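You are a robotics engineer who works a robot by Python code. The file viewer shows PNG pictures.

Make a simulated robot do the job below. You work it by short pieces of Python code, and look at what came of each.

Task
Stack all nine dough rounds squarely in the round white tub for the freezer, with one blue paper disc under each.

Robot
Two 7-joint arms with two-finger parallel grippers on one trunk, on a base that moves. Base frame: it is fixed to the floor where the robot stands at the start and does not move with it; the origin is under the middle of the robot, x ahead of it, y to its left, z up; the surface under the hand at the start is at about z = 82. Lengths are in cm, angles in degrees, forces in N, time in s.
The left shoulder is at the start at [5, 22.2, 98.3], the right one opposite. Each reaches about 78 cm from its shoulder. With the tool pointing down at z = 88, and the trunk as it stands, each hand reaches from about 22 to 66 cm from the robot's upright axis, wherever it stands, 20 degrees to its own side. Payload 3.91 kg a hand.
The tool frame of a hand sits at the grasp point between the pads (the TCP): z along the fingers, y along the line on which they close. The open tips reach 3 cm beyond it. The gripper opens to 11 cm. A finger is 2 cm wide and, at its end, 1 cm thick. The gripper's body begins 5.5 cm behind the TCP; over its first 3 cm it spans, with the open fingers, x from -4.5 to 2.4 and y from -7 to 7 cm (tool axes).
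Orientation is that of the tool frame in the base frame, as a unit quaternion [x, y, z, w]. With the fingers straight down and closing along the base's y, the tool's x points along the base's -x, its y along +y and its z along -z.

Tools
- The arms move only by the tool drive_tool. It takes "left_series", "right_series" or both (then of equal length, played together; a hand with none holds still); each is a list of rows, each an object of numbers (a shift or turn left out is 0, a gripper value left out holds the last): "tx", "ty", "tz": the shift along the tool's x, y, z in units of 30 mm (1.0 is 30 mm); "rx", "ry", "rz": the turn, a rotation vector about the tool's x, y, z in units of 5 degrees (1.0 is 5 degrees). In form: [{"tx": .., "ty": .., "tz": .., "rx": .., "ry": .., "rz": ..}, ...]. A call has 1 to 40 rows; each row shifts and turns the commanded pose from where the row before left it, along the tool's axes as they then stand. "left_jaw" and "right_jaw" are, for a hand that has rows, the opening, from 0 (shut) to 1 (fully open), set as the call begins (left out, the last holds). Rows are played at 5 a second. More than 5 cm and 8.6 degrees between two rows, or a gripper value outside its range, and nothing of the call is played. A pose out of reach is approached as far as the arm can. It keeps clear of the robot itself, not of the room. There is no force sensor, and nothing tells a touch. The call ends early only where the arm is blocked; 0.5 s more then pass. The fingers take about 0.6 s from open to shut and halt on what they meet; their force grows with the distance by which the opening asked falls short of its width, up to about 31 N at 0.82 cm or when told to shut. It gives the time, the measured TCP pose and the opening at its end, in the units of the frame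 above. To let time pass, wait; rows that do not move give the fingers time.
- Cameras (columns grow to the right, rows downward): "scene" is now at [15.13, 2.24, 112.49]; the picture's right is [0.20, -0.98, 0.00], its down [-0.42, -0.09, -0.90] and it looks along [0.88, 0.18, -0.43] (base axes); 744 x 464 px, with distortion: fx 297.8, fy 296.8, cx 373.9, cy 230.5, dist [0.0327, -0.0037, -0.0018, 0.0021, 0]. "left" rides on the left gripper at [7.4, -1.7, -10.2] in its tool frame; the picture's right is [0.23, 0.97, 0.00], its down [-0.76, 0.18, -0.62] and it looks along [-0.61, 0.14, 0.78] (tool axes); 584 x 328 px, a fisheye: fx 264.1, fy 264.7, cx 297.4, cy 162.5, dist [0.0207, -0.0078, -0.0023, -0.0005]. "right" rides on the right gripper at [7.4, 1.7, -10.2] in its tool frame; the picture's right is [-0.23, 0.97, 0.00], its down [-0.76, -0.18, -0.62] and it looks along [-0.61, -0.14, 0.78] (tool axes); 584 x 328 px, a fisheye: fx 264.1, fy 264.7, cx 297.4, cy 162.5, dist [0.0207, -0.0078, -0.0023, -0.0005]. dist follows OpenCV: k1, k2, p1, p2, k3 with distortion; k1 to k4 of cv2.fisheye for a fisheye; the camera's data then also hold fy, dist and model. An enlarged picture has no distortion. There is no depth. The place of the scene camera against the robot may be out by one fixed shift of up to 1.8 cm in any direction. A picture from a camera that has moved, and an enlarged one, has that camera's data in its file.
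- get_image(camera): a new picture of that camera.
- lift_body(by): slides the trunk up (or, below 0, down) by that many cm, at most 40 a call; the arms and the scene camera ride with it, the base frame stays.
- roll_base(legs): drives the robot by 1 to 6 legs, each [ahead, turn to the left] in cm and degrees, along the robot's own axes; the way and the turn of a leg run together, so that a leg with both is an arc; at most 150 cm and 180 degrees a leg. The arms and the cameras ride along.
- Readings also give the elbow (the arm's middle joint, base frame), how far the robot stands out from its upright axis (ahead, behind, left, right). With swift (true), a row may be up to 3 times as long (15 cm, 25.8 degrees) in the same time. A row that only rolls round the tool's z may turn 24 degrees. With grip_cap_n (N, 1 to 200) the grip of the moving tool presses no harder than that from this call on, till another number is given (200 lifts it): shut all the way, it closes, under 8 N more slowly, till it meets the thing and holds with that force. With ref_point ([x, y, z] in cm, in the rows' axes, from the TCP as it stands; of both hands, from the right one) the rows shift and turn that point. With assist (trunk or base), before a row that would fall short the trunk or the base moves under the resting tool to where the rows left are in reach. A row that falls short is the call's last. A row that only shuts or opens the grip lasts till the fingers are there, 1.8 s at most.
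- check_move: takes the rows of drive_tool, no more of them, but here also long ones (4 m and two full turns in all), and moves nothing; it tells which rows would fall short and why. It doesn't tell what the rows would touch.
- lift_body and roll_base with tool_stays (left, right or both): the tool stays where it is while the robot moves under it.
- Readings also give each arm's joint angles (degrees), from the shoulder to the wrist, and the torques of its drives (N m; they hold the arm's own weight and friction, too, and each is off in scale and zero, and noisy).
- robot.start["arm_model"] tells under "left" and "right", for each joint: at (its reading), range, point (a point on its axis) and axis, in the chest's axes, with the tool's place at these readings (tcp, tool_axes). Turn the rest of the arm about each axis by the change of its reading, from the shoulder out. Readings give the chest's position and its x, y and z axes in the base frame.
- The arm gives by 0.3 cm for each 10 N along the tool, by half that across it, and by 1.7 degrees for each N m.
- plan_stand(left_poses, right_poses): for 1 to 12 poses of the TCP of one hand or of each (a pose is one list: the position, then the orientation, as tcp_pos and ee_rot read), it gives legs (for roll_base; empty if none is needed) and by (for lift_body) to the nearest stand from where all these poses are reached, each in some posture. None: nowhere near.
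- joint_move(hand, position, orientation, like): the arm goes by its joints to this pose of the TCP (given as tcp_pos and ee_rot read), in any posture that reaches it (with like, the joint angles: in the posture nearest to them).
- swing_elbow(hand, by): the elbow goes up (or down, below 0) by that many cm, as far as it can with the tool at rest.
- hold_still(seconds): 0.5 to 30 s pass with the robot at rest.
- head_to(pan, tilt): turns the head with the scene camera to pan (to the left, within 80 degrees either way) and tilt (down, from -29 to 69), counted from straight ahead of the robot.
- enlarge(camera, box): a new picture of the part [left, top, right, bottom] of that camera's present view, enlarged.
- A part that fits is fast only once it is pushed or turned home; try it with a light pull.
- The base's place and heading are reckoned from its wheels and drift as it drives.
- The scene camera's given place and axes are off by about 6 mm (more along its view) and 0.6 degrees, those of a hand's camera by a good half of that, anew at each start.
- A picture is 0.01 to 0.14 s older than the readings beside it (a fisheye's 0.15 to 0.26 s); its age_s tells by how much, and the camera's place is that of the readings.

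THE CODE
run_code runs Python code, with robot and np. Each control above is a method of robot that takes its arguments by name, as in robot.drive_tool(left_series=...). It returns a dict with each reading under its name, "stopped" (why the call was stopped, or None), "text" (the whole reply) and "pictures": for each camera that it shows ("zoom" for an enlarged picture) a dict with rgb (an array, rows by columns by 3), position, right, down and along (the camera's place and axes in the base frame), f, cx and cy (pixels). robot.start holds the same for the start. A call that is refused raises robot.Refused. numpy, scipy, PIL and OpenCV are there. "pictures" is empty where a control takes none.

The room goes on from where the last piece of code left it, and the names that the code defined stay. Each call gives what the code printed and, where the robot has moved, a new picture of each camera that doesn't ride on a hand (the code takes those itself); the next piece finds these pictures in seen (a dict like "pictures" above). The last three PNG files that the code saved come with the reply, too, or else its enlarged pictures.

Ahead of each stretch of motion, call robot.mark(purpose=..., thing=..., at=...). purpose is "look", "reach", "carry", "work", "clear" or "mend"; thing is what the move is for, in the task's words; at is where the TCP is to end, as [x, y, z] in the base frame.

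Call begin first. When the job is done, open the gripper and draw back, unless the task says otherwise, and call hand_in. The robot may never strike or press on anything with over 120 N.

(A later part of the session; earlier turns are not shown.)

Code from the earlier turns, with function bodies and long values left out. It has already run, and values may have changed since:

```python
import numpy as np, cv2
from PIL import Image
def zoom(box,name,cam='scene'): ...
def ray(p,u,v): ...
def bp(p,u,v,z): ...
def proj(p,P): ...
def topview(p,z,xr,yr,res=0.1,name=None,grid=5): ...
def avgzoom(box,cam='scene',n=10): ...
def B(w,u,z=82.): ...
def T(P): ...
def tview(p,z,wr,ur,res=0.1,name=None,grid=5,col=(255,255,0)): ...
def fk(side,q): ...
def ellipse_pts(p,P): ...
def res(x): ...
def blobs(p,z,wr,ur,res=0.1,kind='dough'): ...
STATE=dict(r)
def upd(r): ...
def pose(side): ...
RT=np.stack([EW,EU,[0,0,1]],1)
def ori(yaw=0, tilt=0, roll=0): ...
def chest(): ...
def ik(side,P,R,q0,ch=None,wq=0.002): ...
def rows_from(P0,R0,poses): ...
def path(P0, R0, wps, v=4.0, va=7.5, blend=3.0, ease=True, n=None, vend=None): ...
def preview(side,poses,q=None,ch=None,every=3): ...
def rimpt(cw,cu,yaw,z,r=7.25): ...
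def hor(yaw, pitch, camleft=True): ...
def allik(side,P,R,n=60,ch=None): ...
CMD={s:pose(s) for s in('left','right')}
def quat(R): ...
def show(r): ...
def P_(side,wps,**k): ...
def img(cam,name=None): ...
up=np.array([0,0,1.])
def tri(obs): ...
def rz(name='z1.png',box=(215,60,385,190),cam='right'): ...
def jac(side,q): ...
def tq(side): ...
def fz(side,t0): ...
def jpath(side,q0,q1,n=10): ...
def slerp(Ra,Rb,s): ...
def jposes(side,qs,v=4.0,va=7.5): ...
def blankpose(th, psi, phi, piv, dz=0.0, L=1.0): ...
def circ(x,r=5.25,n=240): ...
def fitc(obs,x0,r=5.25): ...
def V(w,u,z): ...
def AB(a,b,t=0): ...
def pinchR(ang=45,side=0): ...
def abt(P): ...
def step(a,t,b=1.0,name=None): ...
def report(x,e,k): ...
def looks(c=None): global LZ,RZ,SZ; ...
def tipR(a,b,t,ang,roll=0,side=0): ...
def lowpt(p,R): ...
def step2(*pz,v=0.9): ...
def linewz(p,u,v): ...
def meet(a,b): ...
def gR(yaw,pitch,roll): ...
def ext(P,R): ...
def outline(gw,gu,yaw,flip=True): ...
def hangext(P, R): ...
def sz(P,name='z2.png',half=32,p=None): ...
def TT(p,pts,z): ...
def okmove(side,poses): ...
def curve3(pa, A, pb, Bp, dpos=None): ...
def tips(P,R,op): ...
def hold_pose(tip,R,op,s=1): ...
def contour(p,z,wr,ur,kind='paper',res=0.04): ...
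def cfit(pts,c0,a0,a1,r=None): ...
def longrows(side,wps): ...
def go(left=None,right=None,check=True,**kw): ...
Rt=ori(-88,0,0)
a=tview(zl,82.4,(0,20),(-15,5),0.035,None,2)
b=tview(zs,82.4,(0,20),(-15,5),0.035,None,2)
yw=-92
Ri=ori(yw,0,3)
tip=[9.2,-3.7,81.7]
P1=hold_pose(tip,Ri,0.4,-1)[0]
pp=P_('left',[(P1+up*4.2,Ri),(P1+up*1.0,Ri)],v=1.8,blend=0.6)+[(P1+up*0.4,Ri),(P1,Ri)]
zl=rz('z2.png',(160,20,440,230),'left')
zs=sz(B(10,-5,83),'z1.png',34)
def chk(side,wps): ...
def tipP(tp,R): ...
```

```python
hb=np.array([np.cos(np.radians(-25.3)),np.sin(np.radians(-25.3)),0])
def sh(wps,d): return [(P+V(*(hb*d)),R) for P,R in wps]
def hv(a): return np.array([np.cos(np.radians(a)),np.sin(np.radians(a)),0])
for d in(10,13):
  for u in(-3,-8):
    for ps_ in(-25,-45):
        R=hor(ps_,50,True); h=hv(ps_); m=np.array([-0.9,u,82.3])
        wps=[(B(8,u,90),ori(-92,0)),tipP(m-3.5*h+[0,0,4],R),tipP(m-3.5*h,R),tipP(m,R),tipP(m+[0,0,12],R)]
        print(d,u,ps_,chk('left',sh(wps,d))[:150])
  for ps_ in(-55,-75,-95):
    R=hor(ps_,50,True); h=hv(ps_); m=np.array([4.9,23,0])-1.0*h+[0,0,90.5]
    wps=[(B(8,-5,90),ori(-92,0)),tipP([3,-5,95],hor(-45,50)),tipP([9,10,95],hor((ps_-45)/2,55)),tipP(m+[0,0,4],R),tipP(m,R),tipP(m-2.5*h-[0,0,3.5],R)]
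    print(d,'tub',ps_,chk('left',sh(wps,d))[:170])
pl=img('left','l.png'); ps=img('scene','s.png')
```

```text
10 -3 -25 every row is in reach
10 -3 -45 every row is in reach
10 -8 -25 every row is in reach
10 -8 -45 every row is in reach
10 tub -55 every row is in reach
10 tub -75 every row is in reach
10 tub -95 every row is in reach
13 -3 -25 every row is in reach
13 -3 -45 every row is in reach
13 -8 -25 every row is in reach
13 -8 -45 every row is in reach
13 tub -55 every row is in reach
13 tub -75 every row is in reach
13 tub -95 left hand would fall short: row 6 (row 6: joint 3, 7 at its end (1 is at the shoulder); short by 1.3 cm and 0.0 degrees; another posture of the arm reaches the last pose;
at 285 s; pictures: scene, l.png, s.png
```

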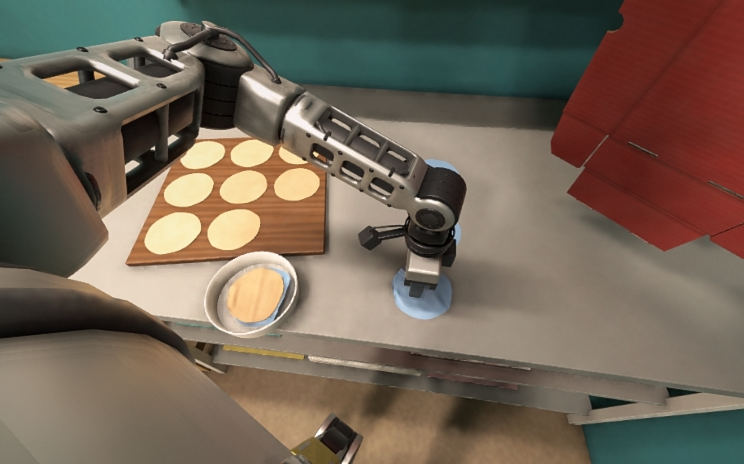

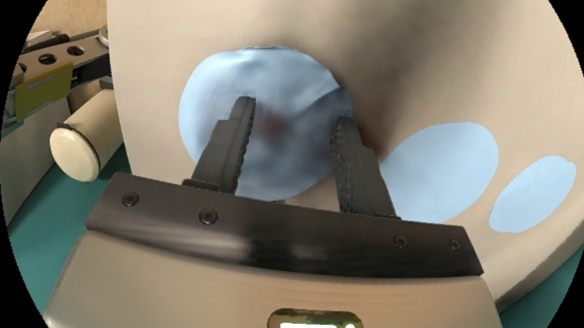

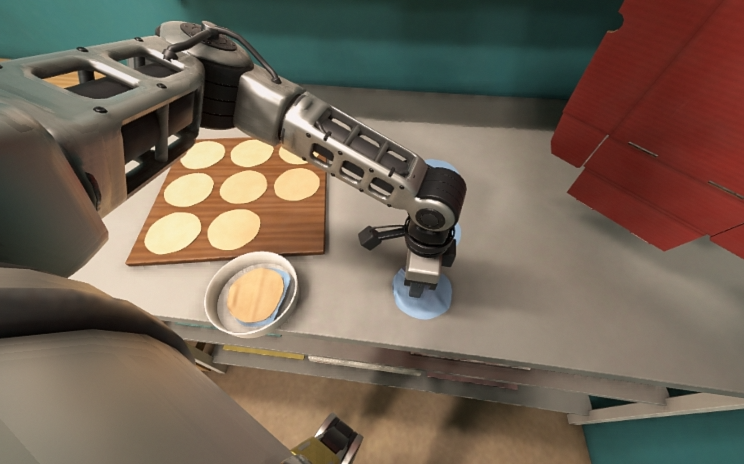

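```python
zl=rz('z2.png',(160,20,440,230),'left')
K=contour(zl,82.25,(2,17),(-12,2)); c4,_,e=cfit(K,(9.7,-4.9),30,230,5.4); print(c4,e)
Rt=ori(-92,0,0)
g=c4+np.array([1.3,3.1])
robot.mark(purpose='work',thing='blue paper disc',at=B(g[0]-(c4[0]-2.0),g[1],85).tolist())
P0=T(CMD['left'][0])
pp=[(B(P0[0],P0[1],86.0),Rt),(B(*(P0[:2]*0.6+g*0.4),86.9),Rt),(B(*g,86.9),Rt),(B(*g,85.8),Rt),(B(*g,84.7),Rt)]
r=go(left=pp,quiet=True); print(T(pose('left')[0]).round(2))
zl=rz('z3.png',(160,20,440,230),'left')
g2=g-np.array([c4[0]-2.0,0])
r=go(left=P_('left',[(B(*g2,84.8),Rt)],v=2.2),quiet=True); print(T(pose('left')[0]).round(2))
zl=rz('z2.png',(160,20,440,230),'left')
tview(zl,82.2,(-6,12),(-13,3),0.03,'t.png',2);
```

```text
[10.21 -5.2 ] 0.13
[11.76 -1.92 85.09]
[ 3.65 -2.19 85.09]
at 288 s; pictures: scene, z3.png, z2.png, t.png
```

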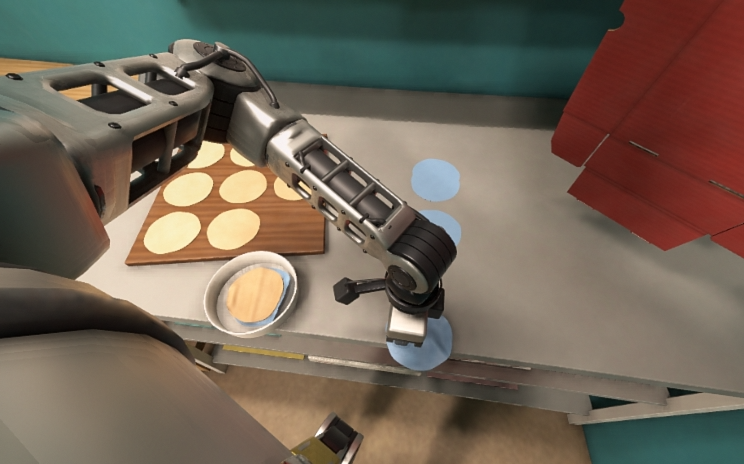

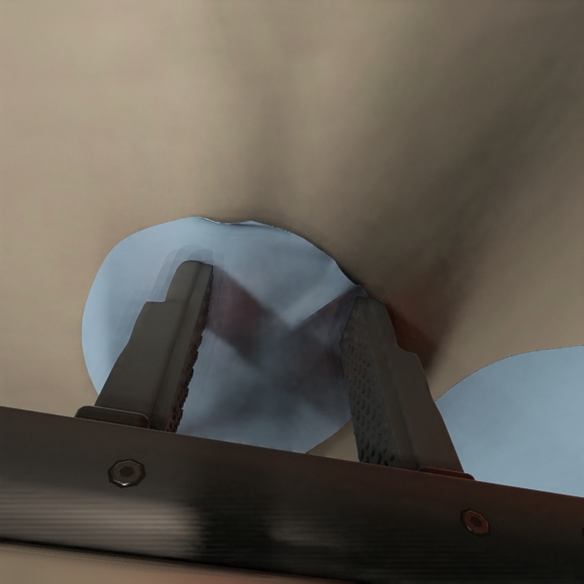

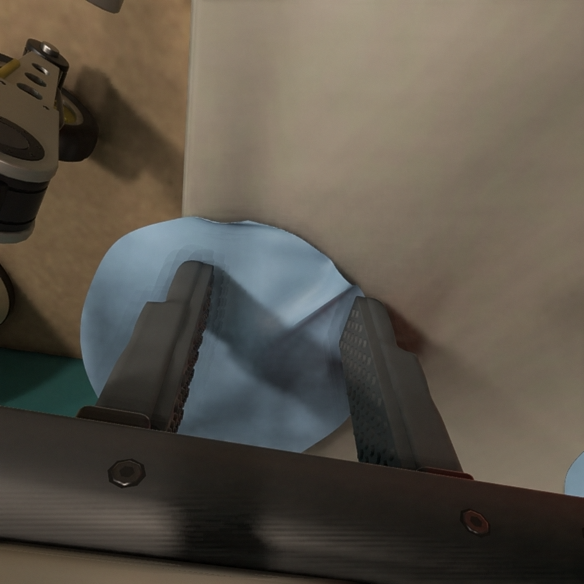

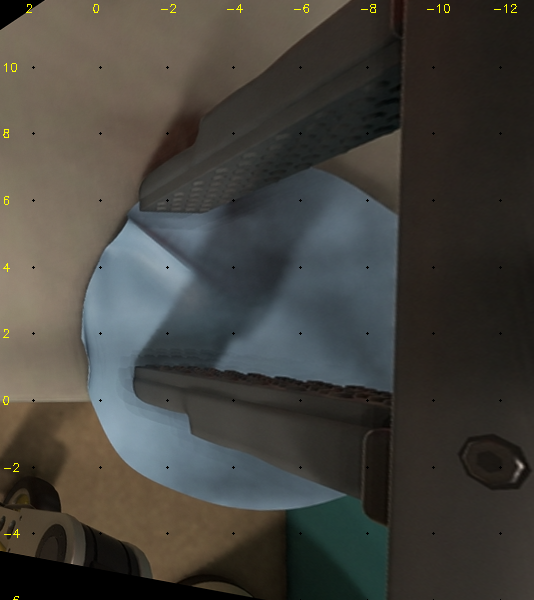

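```python
robot.mark(purpose='reach',thing='blue paper disc',at=B(-3,-4,84.6).tolist())
r=go(left=P_('left',[(B(*g2,87.5),Rt),(B(g2[0]+3,g2[1]-1.5,91),Rt)],v=2.5,blend=0.8),quiet=True)
zl=rz('z3.png',(160,0,440,210),'left')
print(STATE['robot x, y, heading'])
r=upd(robot.roll_base(legs=[[-10,0]])); print(r['stopped'],STATE['robot x, y, heading'],chest()[0])
for s in CMD: CMD[s]=pose(s)
show(r)
pl=img('left','l.png'); tview(pl,82.2,(-8,14),(-15,7),0.04,'t.png',2);
```

```text
[15.08, 5.19, -12.6]
None [5.36, 7.19, -12.5] [  5.04   7.3  121.98]
left wuz [-2.67  0.6  90.89] off [0. 0. 0.] rot [0. 0. 0.] w 4.63 q [79.0, 33.0, -104.0, 121.0, 72.0, -78.0, 24.0] elb [  8.  27. 117.]
right wuz [ -3.68 -28.52 141.47] off [0. 0. 0.] rot [0. 0. 0.] w 0.22 q [-37.0, 147.0, 88.0, 87.0, -81.0, 107.0, 158.0] elb [-32. -36. 143.]
t 290.9 stopped None
at 291 s; pictures: scene, z3.png, l.png, t.png
```

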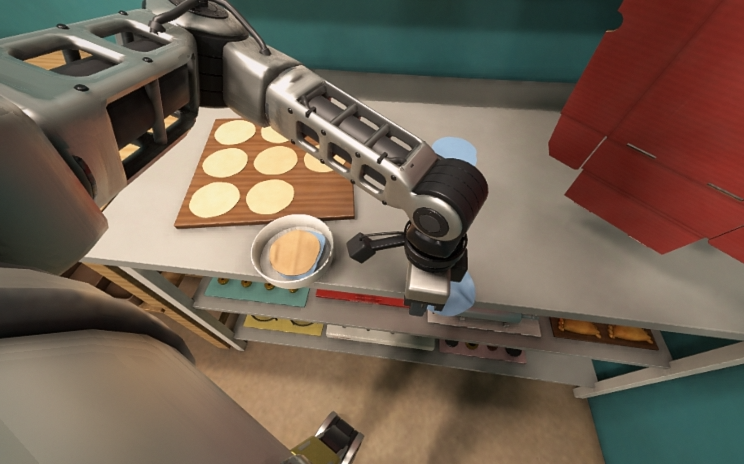

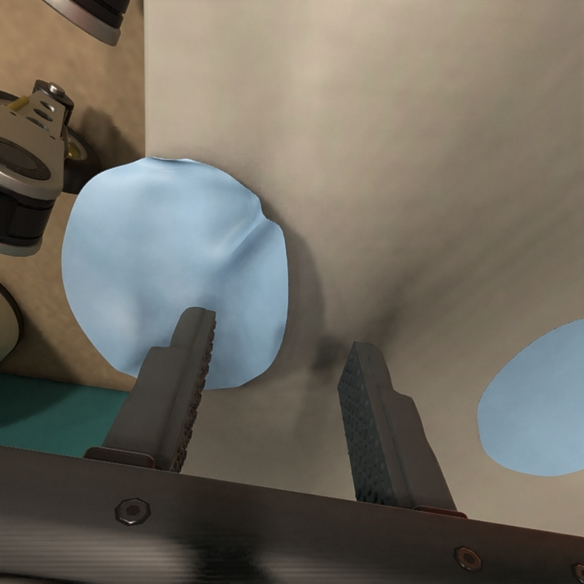

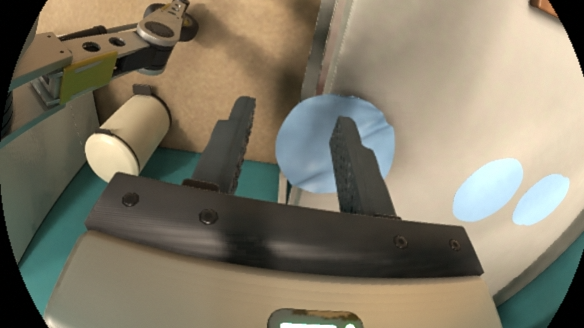

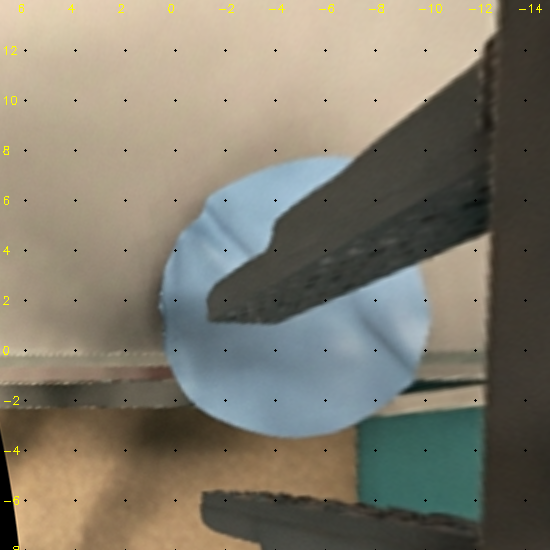

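```python
def edge_plan(cc,psi=-25,pit=50,ins=2.25,z=82.3):
    R=hor(psi,pit,True); h=hv(psi); m=np.array([cc[0],cc[1],z])-(5.42-ins)*h; zt=RT.T@R[:,2]
    return R,h,m,[tipP(m-5*zt-0.9*h,R),tipP(m-0.8*h-0.3*zt,R),tipP(m,R)]
R,h,m,wps=edge_plan((1.9,-4.8))
pp=P_('left',wps,v=3,va=7,blend=0.8)
print(len(pp),m,[ (T(P+3*Rr_[:,2])).round(1).tolist() for P,Rr_ in pp]); preview('left',pp)
robot.mark(purpose='reach',thing='blue paper disc',at=wps[-1][0].tolist())
r=go(left=pp,lj=3.6)
pl=img('left','l.png'); zl=rz('z2.png',(200,50,390,210),'left'); zs=sz(B(0,-4,83),'z1.png',34)
```

```text
11 [-0.97299568 -3.46030011 82.3       ] [[-2.7, 0.5, 87.8], [-3.0, 0.3, 87.5], [-3.2, -0.0, 87.2], [-3.5, -0.3, 86.9], [-3.7, -0.7, 86.7], [-4.0, -1.0, 86.5], [-4.3, -1.4, 86.3], [-4.6, -1.7, 86.0], [-3.2, -2.4, 84.2], [-1.7, -3.1, 82.5], [-1.0, -3.5, 82.3]]
0 [-2.8  0.5 90.8] [  79.   33. -105.  122.   69.  -78.   25.] 0.0 elbow [  8.  26. 117.]
3 [-4.3 -0.1 89.8] [  78.   27. -112.  129.   47.  -84.   34.] 0.0 elbow [  8.  23. 115.]
6 [-5.9 -0.7 88.8] [  75.   18. -123.  132.   26.  -95.   40.] 0.0 elbow [  7.  19. 113.]
9 [-3.4 -2.3 84.8] [  73.   16. -129.  122.   17.  -90.   39.] 0.0 elbow [  6.  18. 112.]
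10 [-2.7 -2.6 84.6] [  73.   16. -129.  121.   17.  -88.   38.] 0.0 elbow [  6.  18. 113.]
left wuz [-2.54 -2.6  84.54] off [ 0.18  0.05 -0.06] rot [ 0.1  0.3 -0.1] w 3.61 q [74.0, 16.0, -128.0, 121.0, 17.0, -88.0, 38.0] elb [  7.  19. 112.]
right wuz [ -3.67 -28.52 141.44] off [ 0.01 -0.   -0.03] rot [0. 0. 0.] w 0.22 q [-37.0, 147.0, 88.0, 87.0, -81.0, 107.0, 158.0] elb [-32. -36. 142.]
t 293.4 stopped None
at 293 s; pictures: scene, l.png, z2.png, z1.png
```

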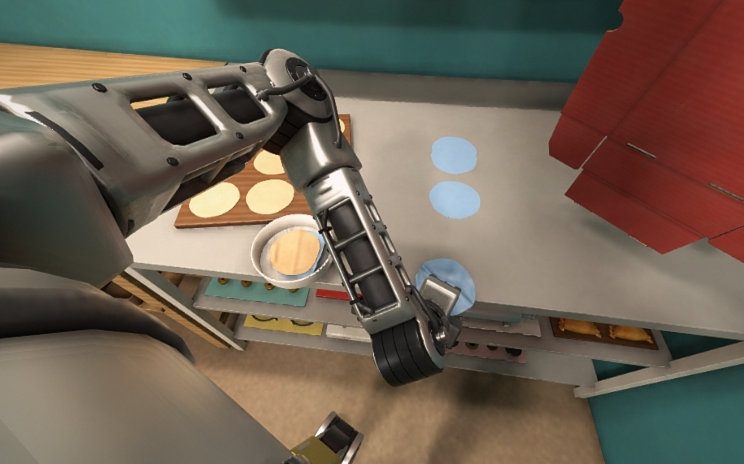

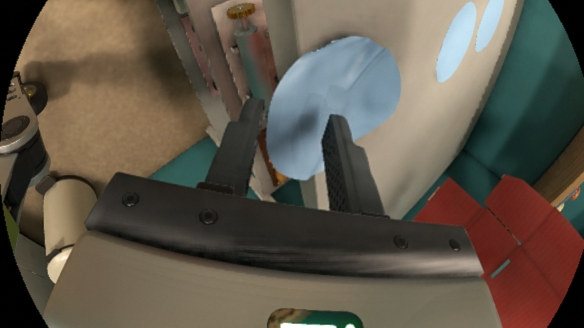

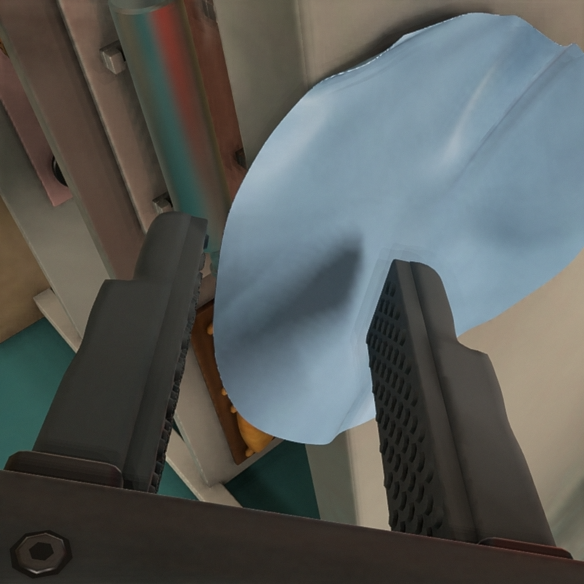

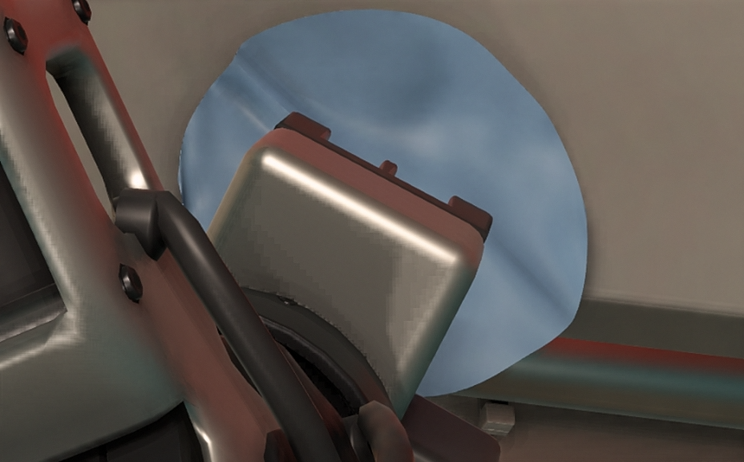

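```python
r=go(left=[tipP(m+[0,0,0.9]+0.1*h,R),tipP(m+[0,0,2.0]+0.4*h,R)],lj=1.2,quiet=True)
zl=rz('z3.png',(200,50,390,210),'left')
robot.mark(purpose='carry',thing='blue paper disc',at=B(3,24,92).tolist())
r=go(left=[tipP(m+[0,0,2.6]+0.7*h,R)]+path(*tipP(m+[0,0,2.6]+0.7*h,R),[tipP(m+[0,0,11]+3*h,R)],v=3),lj=0)
pl=img('left','l.png'); zs=sz(B(3,-5,90),'z1.png',44)
```

```text
left wuz [ 0.27 -3.94 95.6 ] off [ 0.27 -0.03  0.  ] rot [ 0.1  0.3 -0.1] w 0.19 q [88.0, 22.0, -117.0, 132.0, 34.0, -90.0, 30.0] elb [  8.  20. 121.]
right wuz [ -3.67 -28.51 141.44] off [ 0.01  0.01 -0.03] rot [0. 0. 0.] w 0.22 q [-37.0, 147.0, 88.0, 87.0, -81.0, 107.0, 158.0] elb [-32. -36. 143.]
t 296.4 stopped None
at 296 s; pictures: scene, z3.png, l.png, z1.png
```

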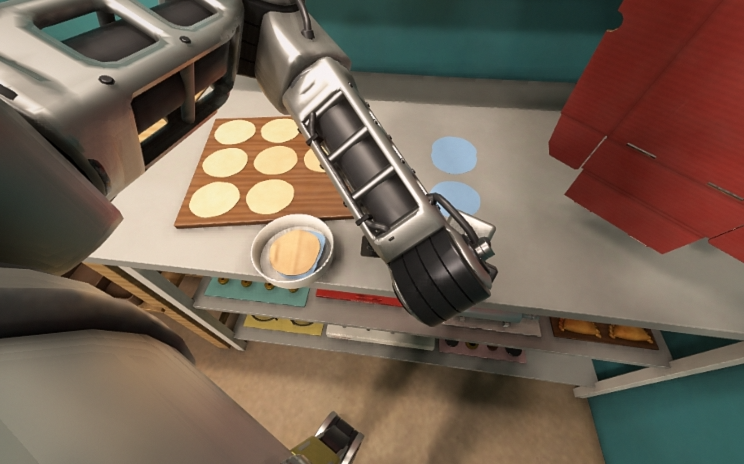

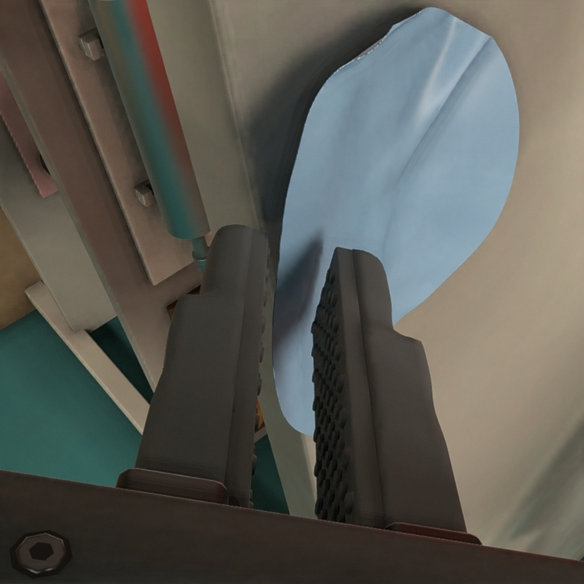

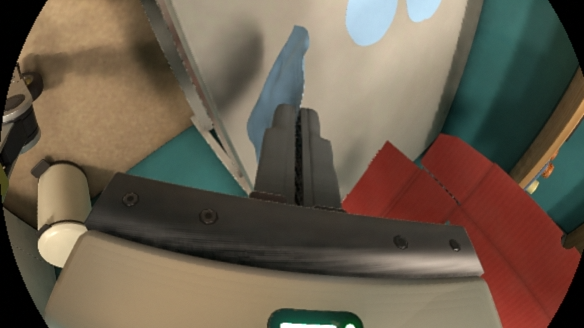

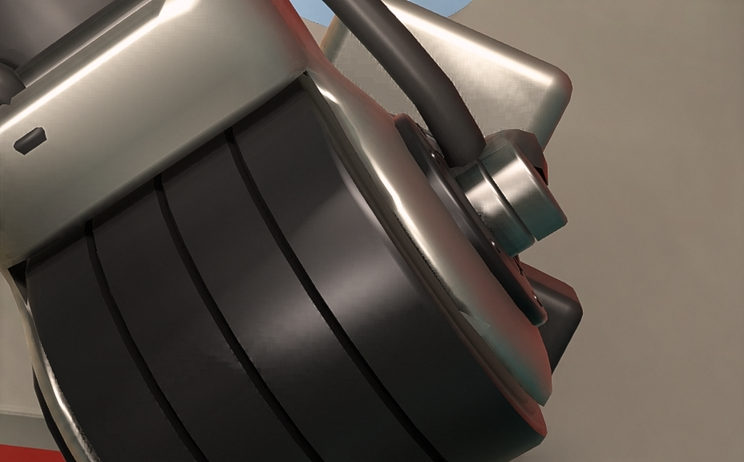

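```python
def disc_outline(P,R,kap,depth=1.5,lat=0.,Rd=5.42,n=72):
    # sheet leaves the tips along tool z, bends toward -y (down) with curvature falling off toward the free end
    a=np.linspace(0,2*np.pi,n); s=Rd-depth+Rd*np.cos(a); x=lat+Rd*np.sin(a); L=2*Rd-depth
    ss=np.linspace(0,L,60); th=np.radians(kap)*(1-(1-ss/L)**3); zz=np.r_[0,np.cumsum(np.cos(th[1:])*np.diff(ss))]; yy=-np.r_[0,np.cumsum(np.sin(th[1:])*np.diff(ss))]
    z=np.where(s<0,s,np.interp(s,ss,zz))+3; y=np.where(s<0,0,np.interp(s,ss,yy))
    return P+np.stack([x,y,z],1)@R.T
zl=rz('z2.png',(200,10,380,190),'left'); im=zl['rgb'].copy()
for k,col in((15,(255,0,0)),(30,(0,255,0)),(45,(255,255,0))):
    uv=proj(zl,disc_outline(*pose('left'),k)); cv2.polylines(im,[uv.round().astype(np.int32)],False,col,1)
Image.fromarray(im).save('z2.png')
```

```text
at 296 s; pictures: z2.png
```

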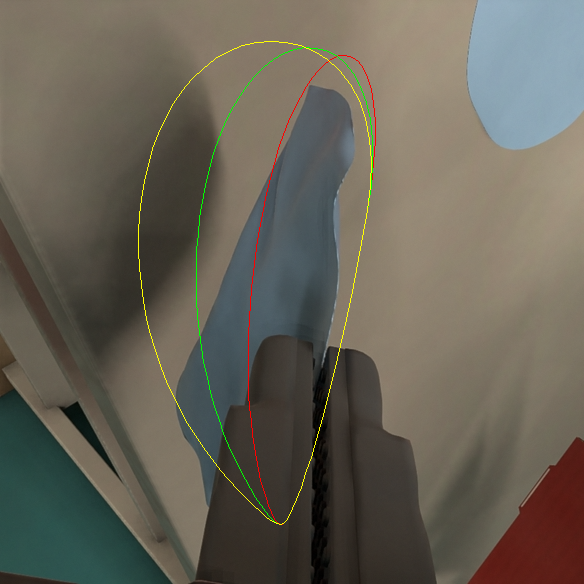

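```python
SC=np.array([5.05,23.1]); psi=-55; Rp=hor(psi,47); h=hv(psi); lt=hv(psi+90)
far=np.r_[SC,0]+5.42*h+0.3*lt
m1=far-3.1*h+[0,0,93.0]
pp=P_('left',[tipP([7,8,96],hor(-40,49)),tipP(m1+[0,0,2.5]-[0,3,0],Rp),tipP(m1,Rp)],v=4,blend=2)
print([ (T(P+3*Rr_[:,2])).round(1).tolist() for P,Rr_ in pp])
robot.mark(purpose='carry',thing='blue paper disc',at=tipP(far-8.8*h+[0,0,86],Rp)[0].tolist())
r=go(left=pp)
pl=img('left','l.png'); zs=sz(B(5,23,86),'z1.png',40)
tview(pl,82.7,(-4,16),(12,32),0.035,'t.png',2);
```

```text
[[2.2, -3.6, 93.5], [3.5, -0.5, 94.2], [4.9, 2.9, 94.9], [6.3, 6.4, 95.7], [6.9, 10.0, 95.9], [6.8, 13.8, 95.7], [6.7, 17.5, 95.4], [6.6, 20.4, 93.8], [6.6, 21.4, 93.0]]
Traceback (most recent call last):
  File "code165", line 8, in <module>
    r=go(left=pp)
  File "code153", line 10, in go
    if 'every row is in reach' not in t: raise RuntimeError(t)
                                         ^^^^^^^^^^^^^^^^^^^^^
RuntimeError: left hand would fall short: row 4, 5, 6, 7, 8, 9 (row 4: joint 4 at its end (1 is at the shoulder); short by 2.9 cm and 3.0 degrees; another posture of the arm reaches the last pose; with assist the robot looks for a place from which the rows are in reach)
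at 296 s; pictures: scene
```

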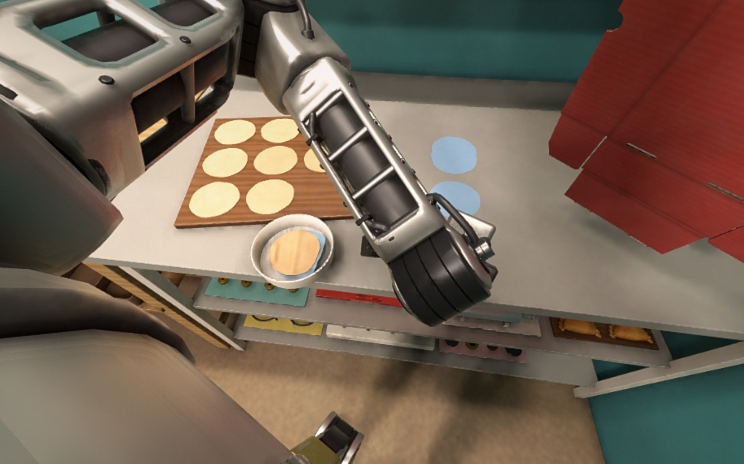

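```python
psi=-70; Rp=hor(psi,43); h=hv(psi); lt=hv(psi+90)
far=np.r_[SC,0]+5.42*h+0.3*lt
m1=far-3.6*h+[0,0,92.8]
pp=P_('left',[tipP([8,6,95],hor(-58,46)),tipP(m1+[0.3,-3,2.2],Rp),tipP(m1,Rp)],v=4,blend=2)
print([ (T(P+3*Rr_[:,2])).round(1).tolist() for P,Rr_ in pp])
r=go(left=pp)
pl=img('left','l.png'); zs=sz(B(5,23,86),'z1.png',40)
tview(pl,82.7,(-4,16),(12,32),0.035,'t.png',2);
```

```text
[[2.2, -4.1, 93.4], [3.3, -2.1, 93.7], [4.7, 0.1, 94.1], [5.9, 2.3, 94.4], [7.2, 4.6, 94.8], [7.8, 7.3, 95.0], [7.3, 10.8, 95.0], [6.8, 14.4, 95.0], [6.3, 17.9, 94.8], [6.0, 20.6, 93.5], [6.0, 21.5, 92.8]]
left wuz [ 5.41 23.52 94.98] off [ 0.2  -0.03  0.13] rot [ 0.1 -0.  -0.3] w 0.19 q [84.0, 112.0, -119.0, 129.0, 113.0, -24.0, -148.0] elb [-17.  54. 122.]
right wuz [ -3.67 -28.52 141.44] off [ 0.01 -0.   -0.03] rot [0. 0. 0.] w 0.22 q [-37.0, 147.0, 88.0, 87.0, -81.0, 107.0, 158.0] elb [-32. -36. 143.]
t 299.1 stopped None
at 299 s; pictures: scene, l.png, z1.png, t.png
```

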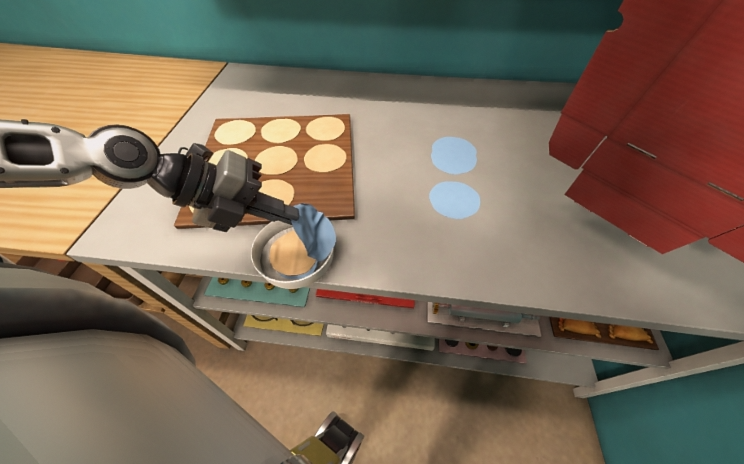

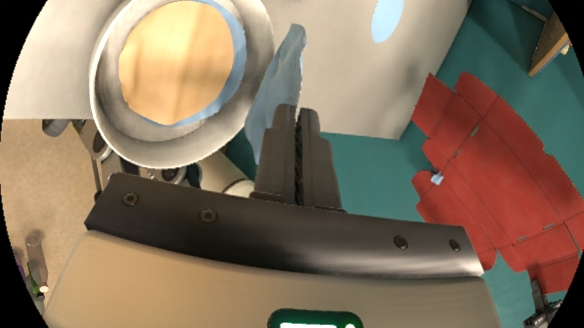

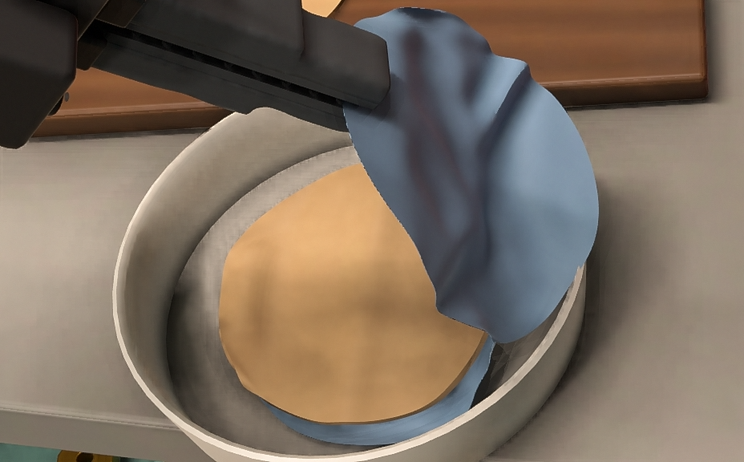

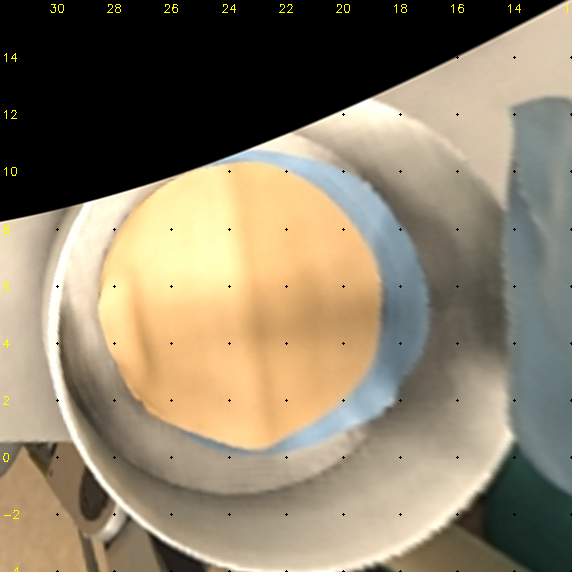

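```python
zl=rz('z2.png',(200,10,380,190),'left')
def outl(p,minarea=2000,seed=None):
    im=p['rgb'].astype(float); m=((im[...,2]-im[...,0])/(im.sum(2)+30)>0.02)&(im[...,2]>=im[...,1]*0.97)
    m=cv2.morphologyEx(m.astype(np.uint8),cv2.MORPH_OPEN,np.ones((3,3))); n,lab=cv2.connectedComponents(m); m=(lab==lab[seed[1],seed[0]]).astype(np.uint8)
    cs,_=cv2.findContours(m,cv2.RETR_EXTERNAL,cv2.CHAIN_APPROX_NONE); return max(cs,key=cv2.contourArea)[:,0,:]
DS=V(0.15,-0.85,0)
zs_=dict(zs); zs_['position']=np.array(zs['position'])+DS
A=[(400,8),(460,22),(525,62),(570,115),(598,200),(580,270),(545,320),(505,342),(438,312),(400,225),(360,160)]
P,Rr_=pose('left')
for droop in(15,25):
    n=Rr_@np.array([0,np.cos(np.radians(droop)),np.sin(np.radians(droop))]); p0=P+Rr_[:,2]*3; o=np.array(zs_['position'])
    X=np.array([o+ray(zs_,*a)*(((p0-o)@n)/(ray(zs_,*a)@n)) for a in A]); print(droop); print(T(X).round(1)); print(proj(zl,X).round(0).tolist())
print(T(P+3*Rr_[:,2]))
```

```text
15
[[10.5 21.7 90.8]
 [12.2 20.7 88.3]
 [13.1 19.1 85.5]
 [12.4 17.6 83.6]
 [ 9.4 16.  83. ]
 [ 5.5 15.7 84.6]
 [ 2.4 15.9 86.6]
 [ 0.5 16.4 88.5]
 [-0.1 17.8 90.9]
 [ 1.9 19.2 91.9]
 [ 3.2 20.4 93. ]]
[[335.0, 134.0], [312.0, 29.0], [280.0, -9.0], [254.0, 29.0], [231.0, 150.0], [222.0, 290.0], [221.0, 406.0], [224.0, 487.0], [240.0, 552.0], [263.0, 517.0], [288.0, 505.0]]
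25
[[11.2 22.1 90. ]
 [14.  21.5 86.2]
 [16.1 20.3 81.6]
 [16.2 19.  78.5]
 [13.1 17.4 77.4]
 [ 8.2 16.8 80.2]
 [ 4.2 16.7 83.5]
 [ 1.7 17.  86.4]
 [ 0.4 18.1 90. ]
 [ 2.2 19.3 91.4]
 [ 3.2 20.4 93. ]]
[[309.0, 73.0], [255.0, -109.0], [193.0, -214.0], [153.0, -197.0], [133.0, -48.0], [145.0, 147.0], [163.0, 308.0], [183.0, 421.0], [220.0, 521.0], [252.0, 498.0], [288.0, 506.0]]
[ 6.1560635  21.46064806 92.93041376]
at 299 s; pictures: z2.png
```

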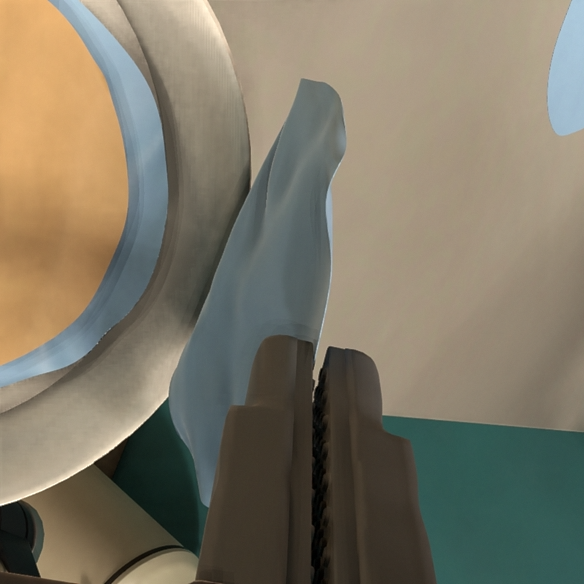

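```python
SC=np.array([5.3,23.5]); S3=np.r_[SC,0]
m2=S3-0.2*h+0.3*lt+[0,0,90.9]
pp=P_('left',[tipP(m2+[0,0,1.7]+0.3*h,Rp),tipP(m2,Rp)],v=1.5,blend=0.8)
r=go(left=pp)
pl=img('left','l.png'); zs=sz(B(5,23,86),'z1.png',40); zl=rz('z2.png',(110,0,350,210),'left')
```

```text
left wuz [ 4.87 25.78 92.94] off [ 0.11 -0.07 -0.01] rot [ 0.  -0.1 -0.4] w 0.19 q [88.0, 115.0, -126.0, 125.0, 120.0, -26.0, -160.0] elb [-19.  54. 121.]
right wuz [ -3.67 -28.52 141.44] off [ 0.01 -0.   -0.03] rot [0. 0. 0.] w 0.22 q [-37.0, 147.0, 88.0, 87.0, -81.0, 107.0, 158.0] elb [-32. -36. 143.]
t 300.3 stopped None
at 300 s; pictures: scene, l.png, z1.png, z2.png
```

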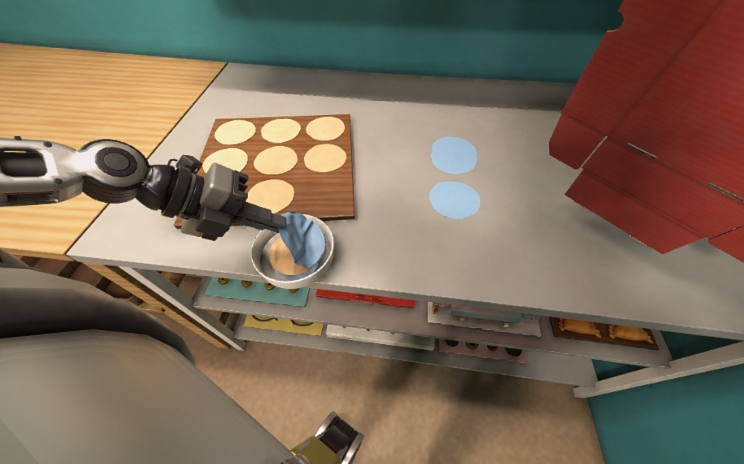

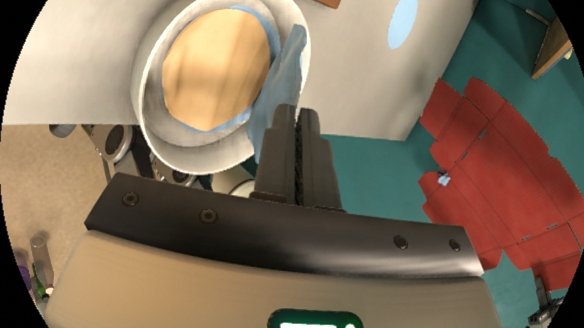

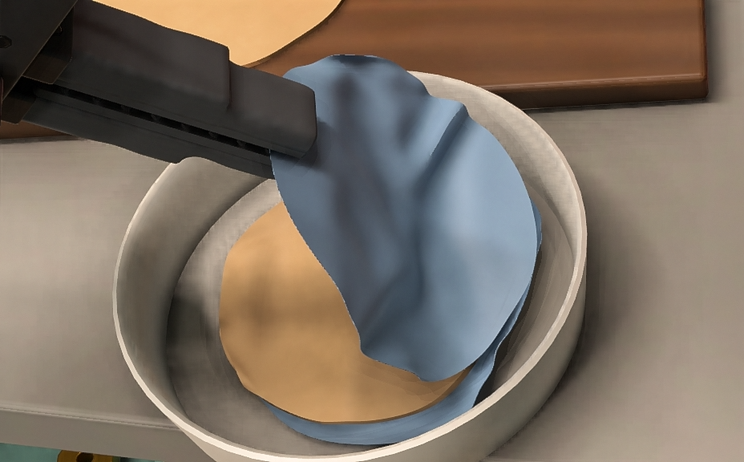

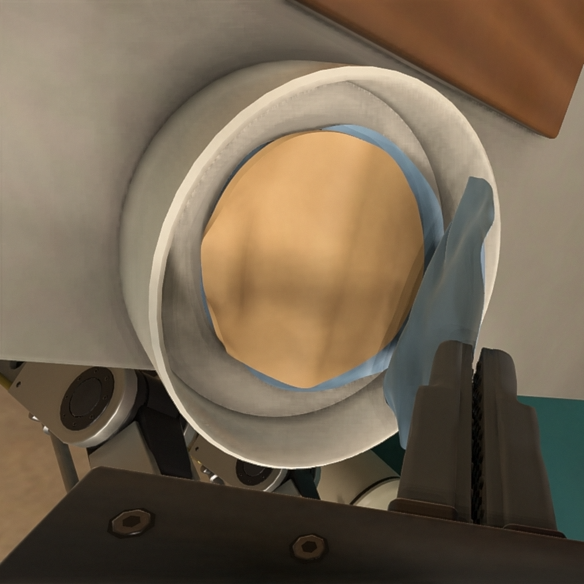

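```python
F=S3+5.4*h+0.3*lt+[0,0,83.0]
def arcpts(F,h,angs,L=9.45): return [F-L*np.cos(np.radians(a))*h+[0,0,L*np.sin(np.radians(a))] for a in angs]
pts=arcpts(F,h,(44,32,20))
pp=P_('left',[tipP(p,Rp) for p in pts],v=1.6,blend=0.8)
print(np.round(pts,1),chk('left',pp))
r=go(left=pp)
pl=img('left'); zs=sz(B(5,23,85),'z1.png',40); zl=rz('z2.png',(150,0,390,210),'left')
```

```text
[[ 5.1 24.9 89.6]
 [ 4.7 26.1 88. ]
 [ 4.4 26.9 86.2]] every row is in reach
left wuz [ 3.72 28.84 88.35] off [ 0.08 -0.09  0.07] rot [ 0.  -0.1 -0.4] w 0.19 q [101.0, 119.0, -141.0, 117.0, 123.0, -30.0, -173.0] elb [-22.  54. 118.]
right wuz [ -3.65 -28.53 141.43] off [ 0.03 -0.02 -0.04] rot [0. 0. 0.] w 0.22 q [-37.0, 147.0, 88.0, 87.0, -81.0, 107.0, 158.0] elb [-32. -36. 142.]
t 301.9 stopped None
at 302 s; pictures: scene, z1.png, z2.png
```

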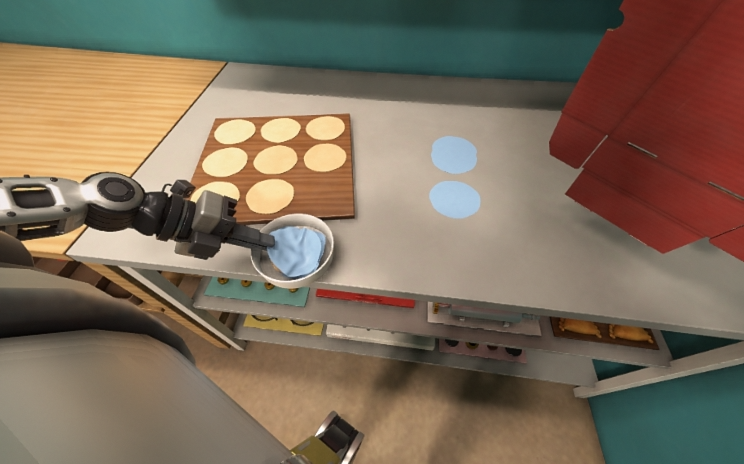

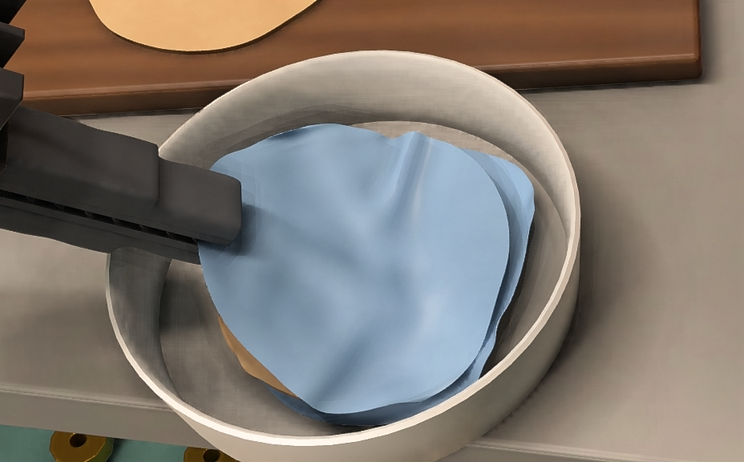

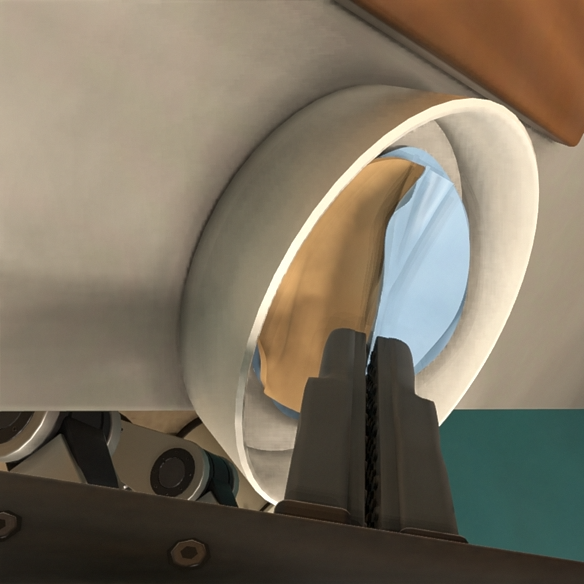

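```python
mE=pts[-1]
robot.mark(purpose='clear',thing='blue paper disc',at=B(4,30,93).tolist())
r=go(left=[CMD['left']],lj=2.2,quiet=True)
zs=sz(B(5,23,85),'z3.png',40)
pp=P_('left',[tipP(mE-1.1*h+[0,0,0.7],hor(psi,51)),tipP(mE-2.0*h+[0,0,3.5],hor(psi,62))],v=1.5,va=7,blend=0.5)
r=go(left=pp)
pl=img('left'); zs=sz(B(5,23,85),'z1.png',40); zl=rz('z2.png',(150,0,390,210),'left')
```

```text
left wuz [ 3.43 30.06 92.3 ] off [ 0.21 -0.02 -0.08] rot [0.3 0.3 0. ] w 2.15 q [76.0, 115.0, -111.0, 129.0, 93.0, -37.0, -131.0] elb [-20.  54. 124.]
right wuz [ -3.65 -28.53 141.42] off [ 0.03 -0.02 -0.05] rot [0. 0. 0.] w 0.22 q [-37.0, 147.0, 88.0, 87.0, -81.0, 107.0, 158.0] elb [-32. -36. 142.]
t 303.9 stopped None
at 304 s; pictures: scene, z3.png, z1.png, z2.png
```

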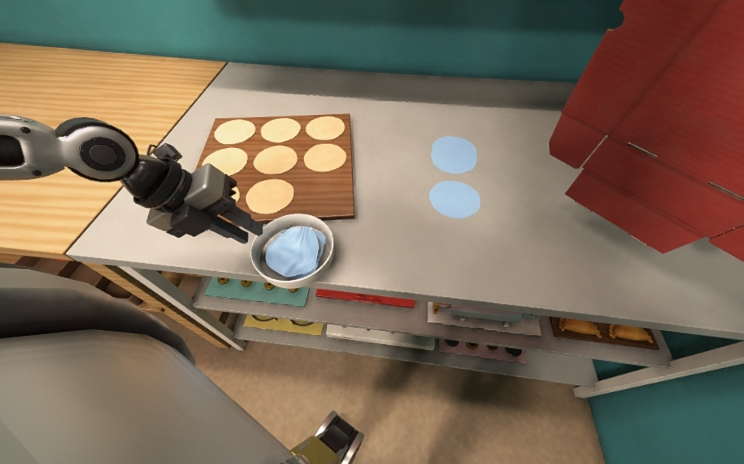

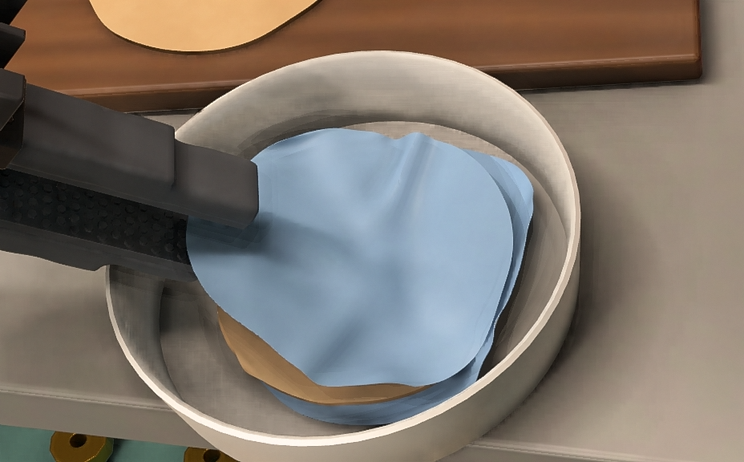

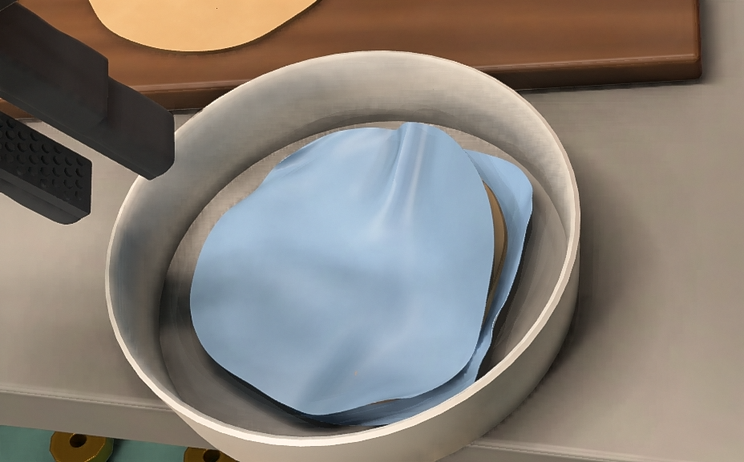

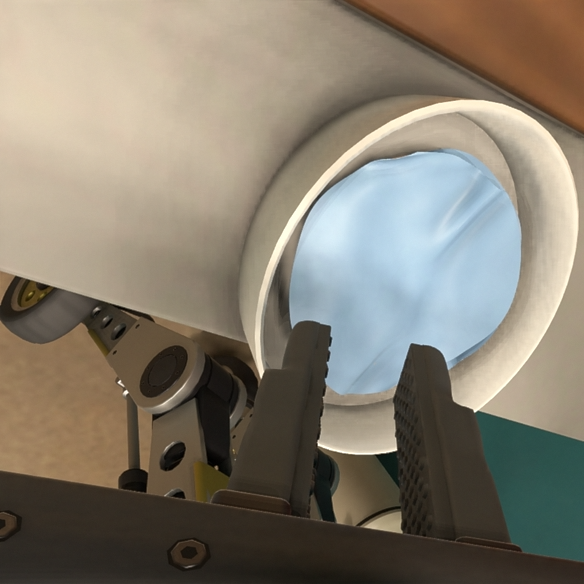

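```python
def dcontour(p,z,c0,half=7.,res=0.04):
    wr=(c0[0]-half,c0[0]+half); ur=(c0[1]-half,c0[1]+half)
    im=tview(p,z,wr,ur,res,None,0).astype(float); s=im.sum(2)+1
    m=(im[...,1]/np.maximum(im[...,0],1)>0.70)&((im[...,0]-im[...,2])/s>0.075)&(im[...,0]>95)
    m=cv2.morphologyEx(m.astype(np.uint8),cv2.MORPH_OPEN,np.ones((7,7))); n,lab=cv2.connectedComponents(m)
    k=lab[int(half/res)-40:int(half/res)+40,int(half/res)-40:int(half/res)+40]; k=np.bincount(k[k>0]).argmax()
    cs,_=cv2.findContours((lab==k).astype(np.uint8),cv2.RETR_EXTERNAL,cv2.CHAIN_APPROX_NONE); cc=max(cs,key=cv2.contourArea)[:,0,:]
    return np.stack([wr[1]-cc[:,1]*res,ur[1]-cc[:,0]*res],1)
def dfit(p,z,c0,name='t.png'):
    K=dcontour(p,z,c0); c,R,e=cfit(K,c0,0,360,5.07)
    if name:
        im=tview(p,z,(c0[0]-8,c0[0]+8),(c0[1]-8,c0[1]+8),0.035,None,2)
        cv2.circle(im,(int((c0[1]+8-c[1])/0.035),int((c0[0]+8-c[0])/0.035)),int(5.07/0.035),(255,0,0),1); Image.fromarray(im).save(name)
    return c,e
c0=np.array([17.9,32.6]); Rd=ori(-140,0)
robot.mark(purpose='reach',thing='dough round',at=B(*c0,86.5).tolist())
pp=P_('left',[(B(*c0,91.5),Rd),(B(*c0,89.8),Rd)],v=3.5,blend=1.2)
r=go(left=pp,lj=7)
pl=img('left'); print(dfit(pl,83.5,c0))
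```

```text
left wuz [18.02 32.66 89.87] off [0.12 0.06 0.07] rot [-0.1 -0.2 -0.4] w 7.02 q [75.0, 82.0, -98.0, 96.0, 86.0, -68.0, -100.0] elb [ -4.  48. 120.]
right wuz [ -3.67 -28.52 141.44] off [ 0.01 -0.   -0.03] rot [0. 0. 0.] w 0.22 q [-37.0, 147.0, 88.0, 87.0, -81.0, 107.0, 158.0] elb [-32. -36. 142.]
t 305.7 stopped None
(array([17.84, 32.7 ]), np.float64(0.22))
at 306 s; pictures: scene, t.png
```

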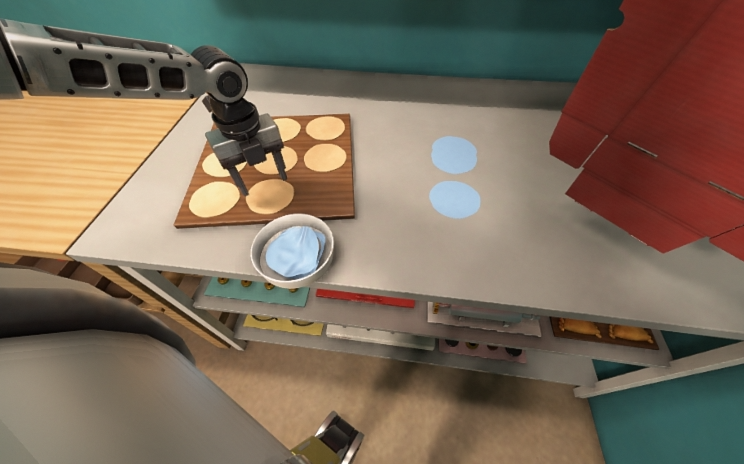

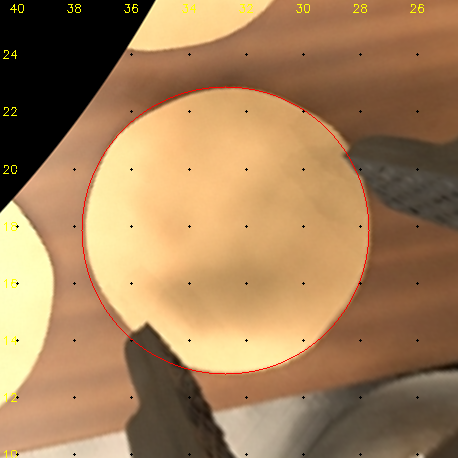

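```python
def offs(side='left'): return (T(pose(side)[0])-T(CMD[side][0]))*[1,1,0]
def pick_round(c,Rd,zc=86.6):
    g=np.array(c)-offs()[:2]
    r=go(left=P_('left',[(B(*g,zc+0.4),Rd)],v=2)+[(B(*g,zc-0.4),Rd),(B(*g,zc-1.0),Rd)],quiet=True); print('pressed',T(pose('left')[0]).round(2))
    r=go(left=[CMD['left']],lj=5.6,quiet=True); print(STATE['left_width'])
    z=rz('z3.png',(160,20,440,230),'left')
    r=go(left=[(B(*g,zc-0.7),Rd),(B(*g,zc-0.4),Rd)],lj=0.35,quiet=True); print(STATE['left_width'],T(pose('left')[0]).round(2))
    return g
g=pick_round((17.84,32.7),Rd)
robot.mark(purpose='carry',thing='dough round',at=B(*SC,89.8).tolist())
r=go(left=P_('left',[(B(g[0]-0.5,g[1]-0.4,90.5),Rd)],v=2.5),quiet=True); print(STATE['left_width'])
zl=rz('z2.png',(160,20,440,230),'left'); zs=sz(B(*g,86),'z1.png',30)
```

```text
pressed [17.85 32.82 86.57]
5.45
0.59 [17.9  32.69 86.55]
0.47
at 311 s; pictures: scene, z3.png, z2.png, z1.png
```

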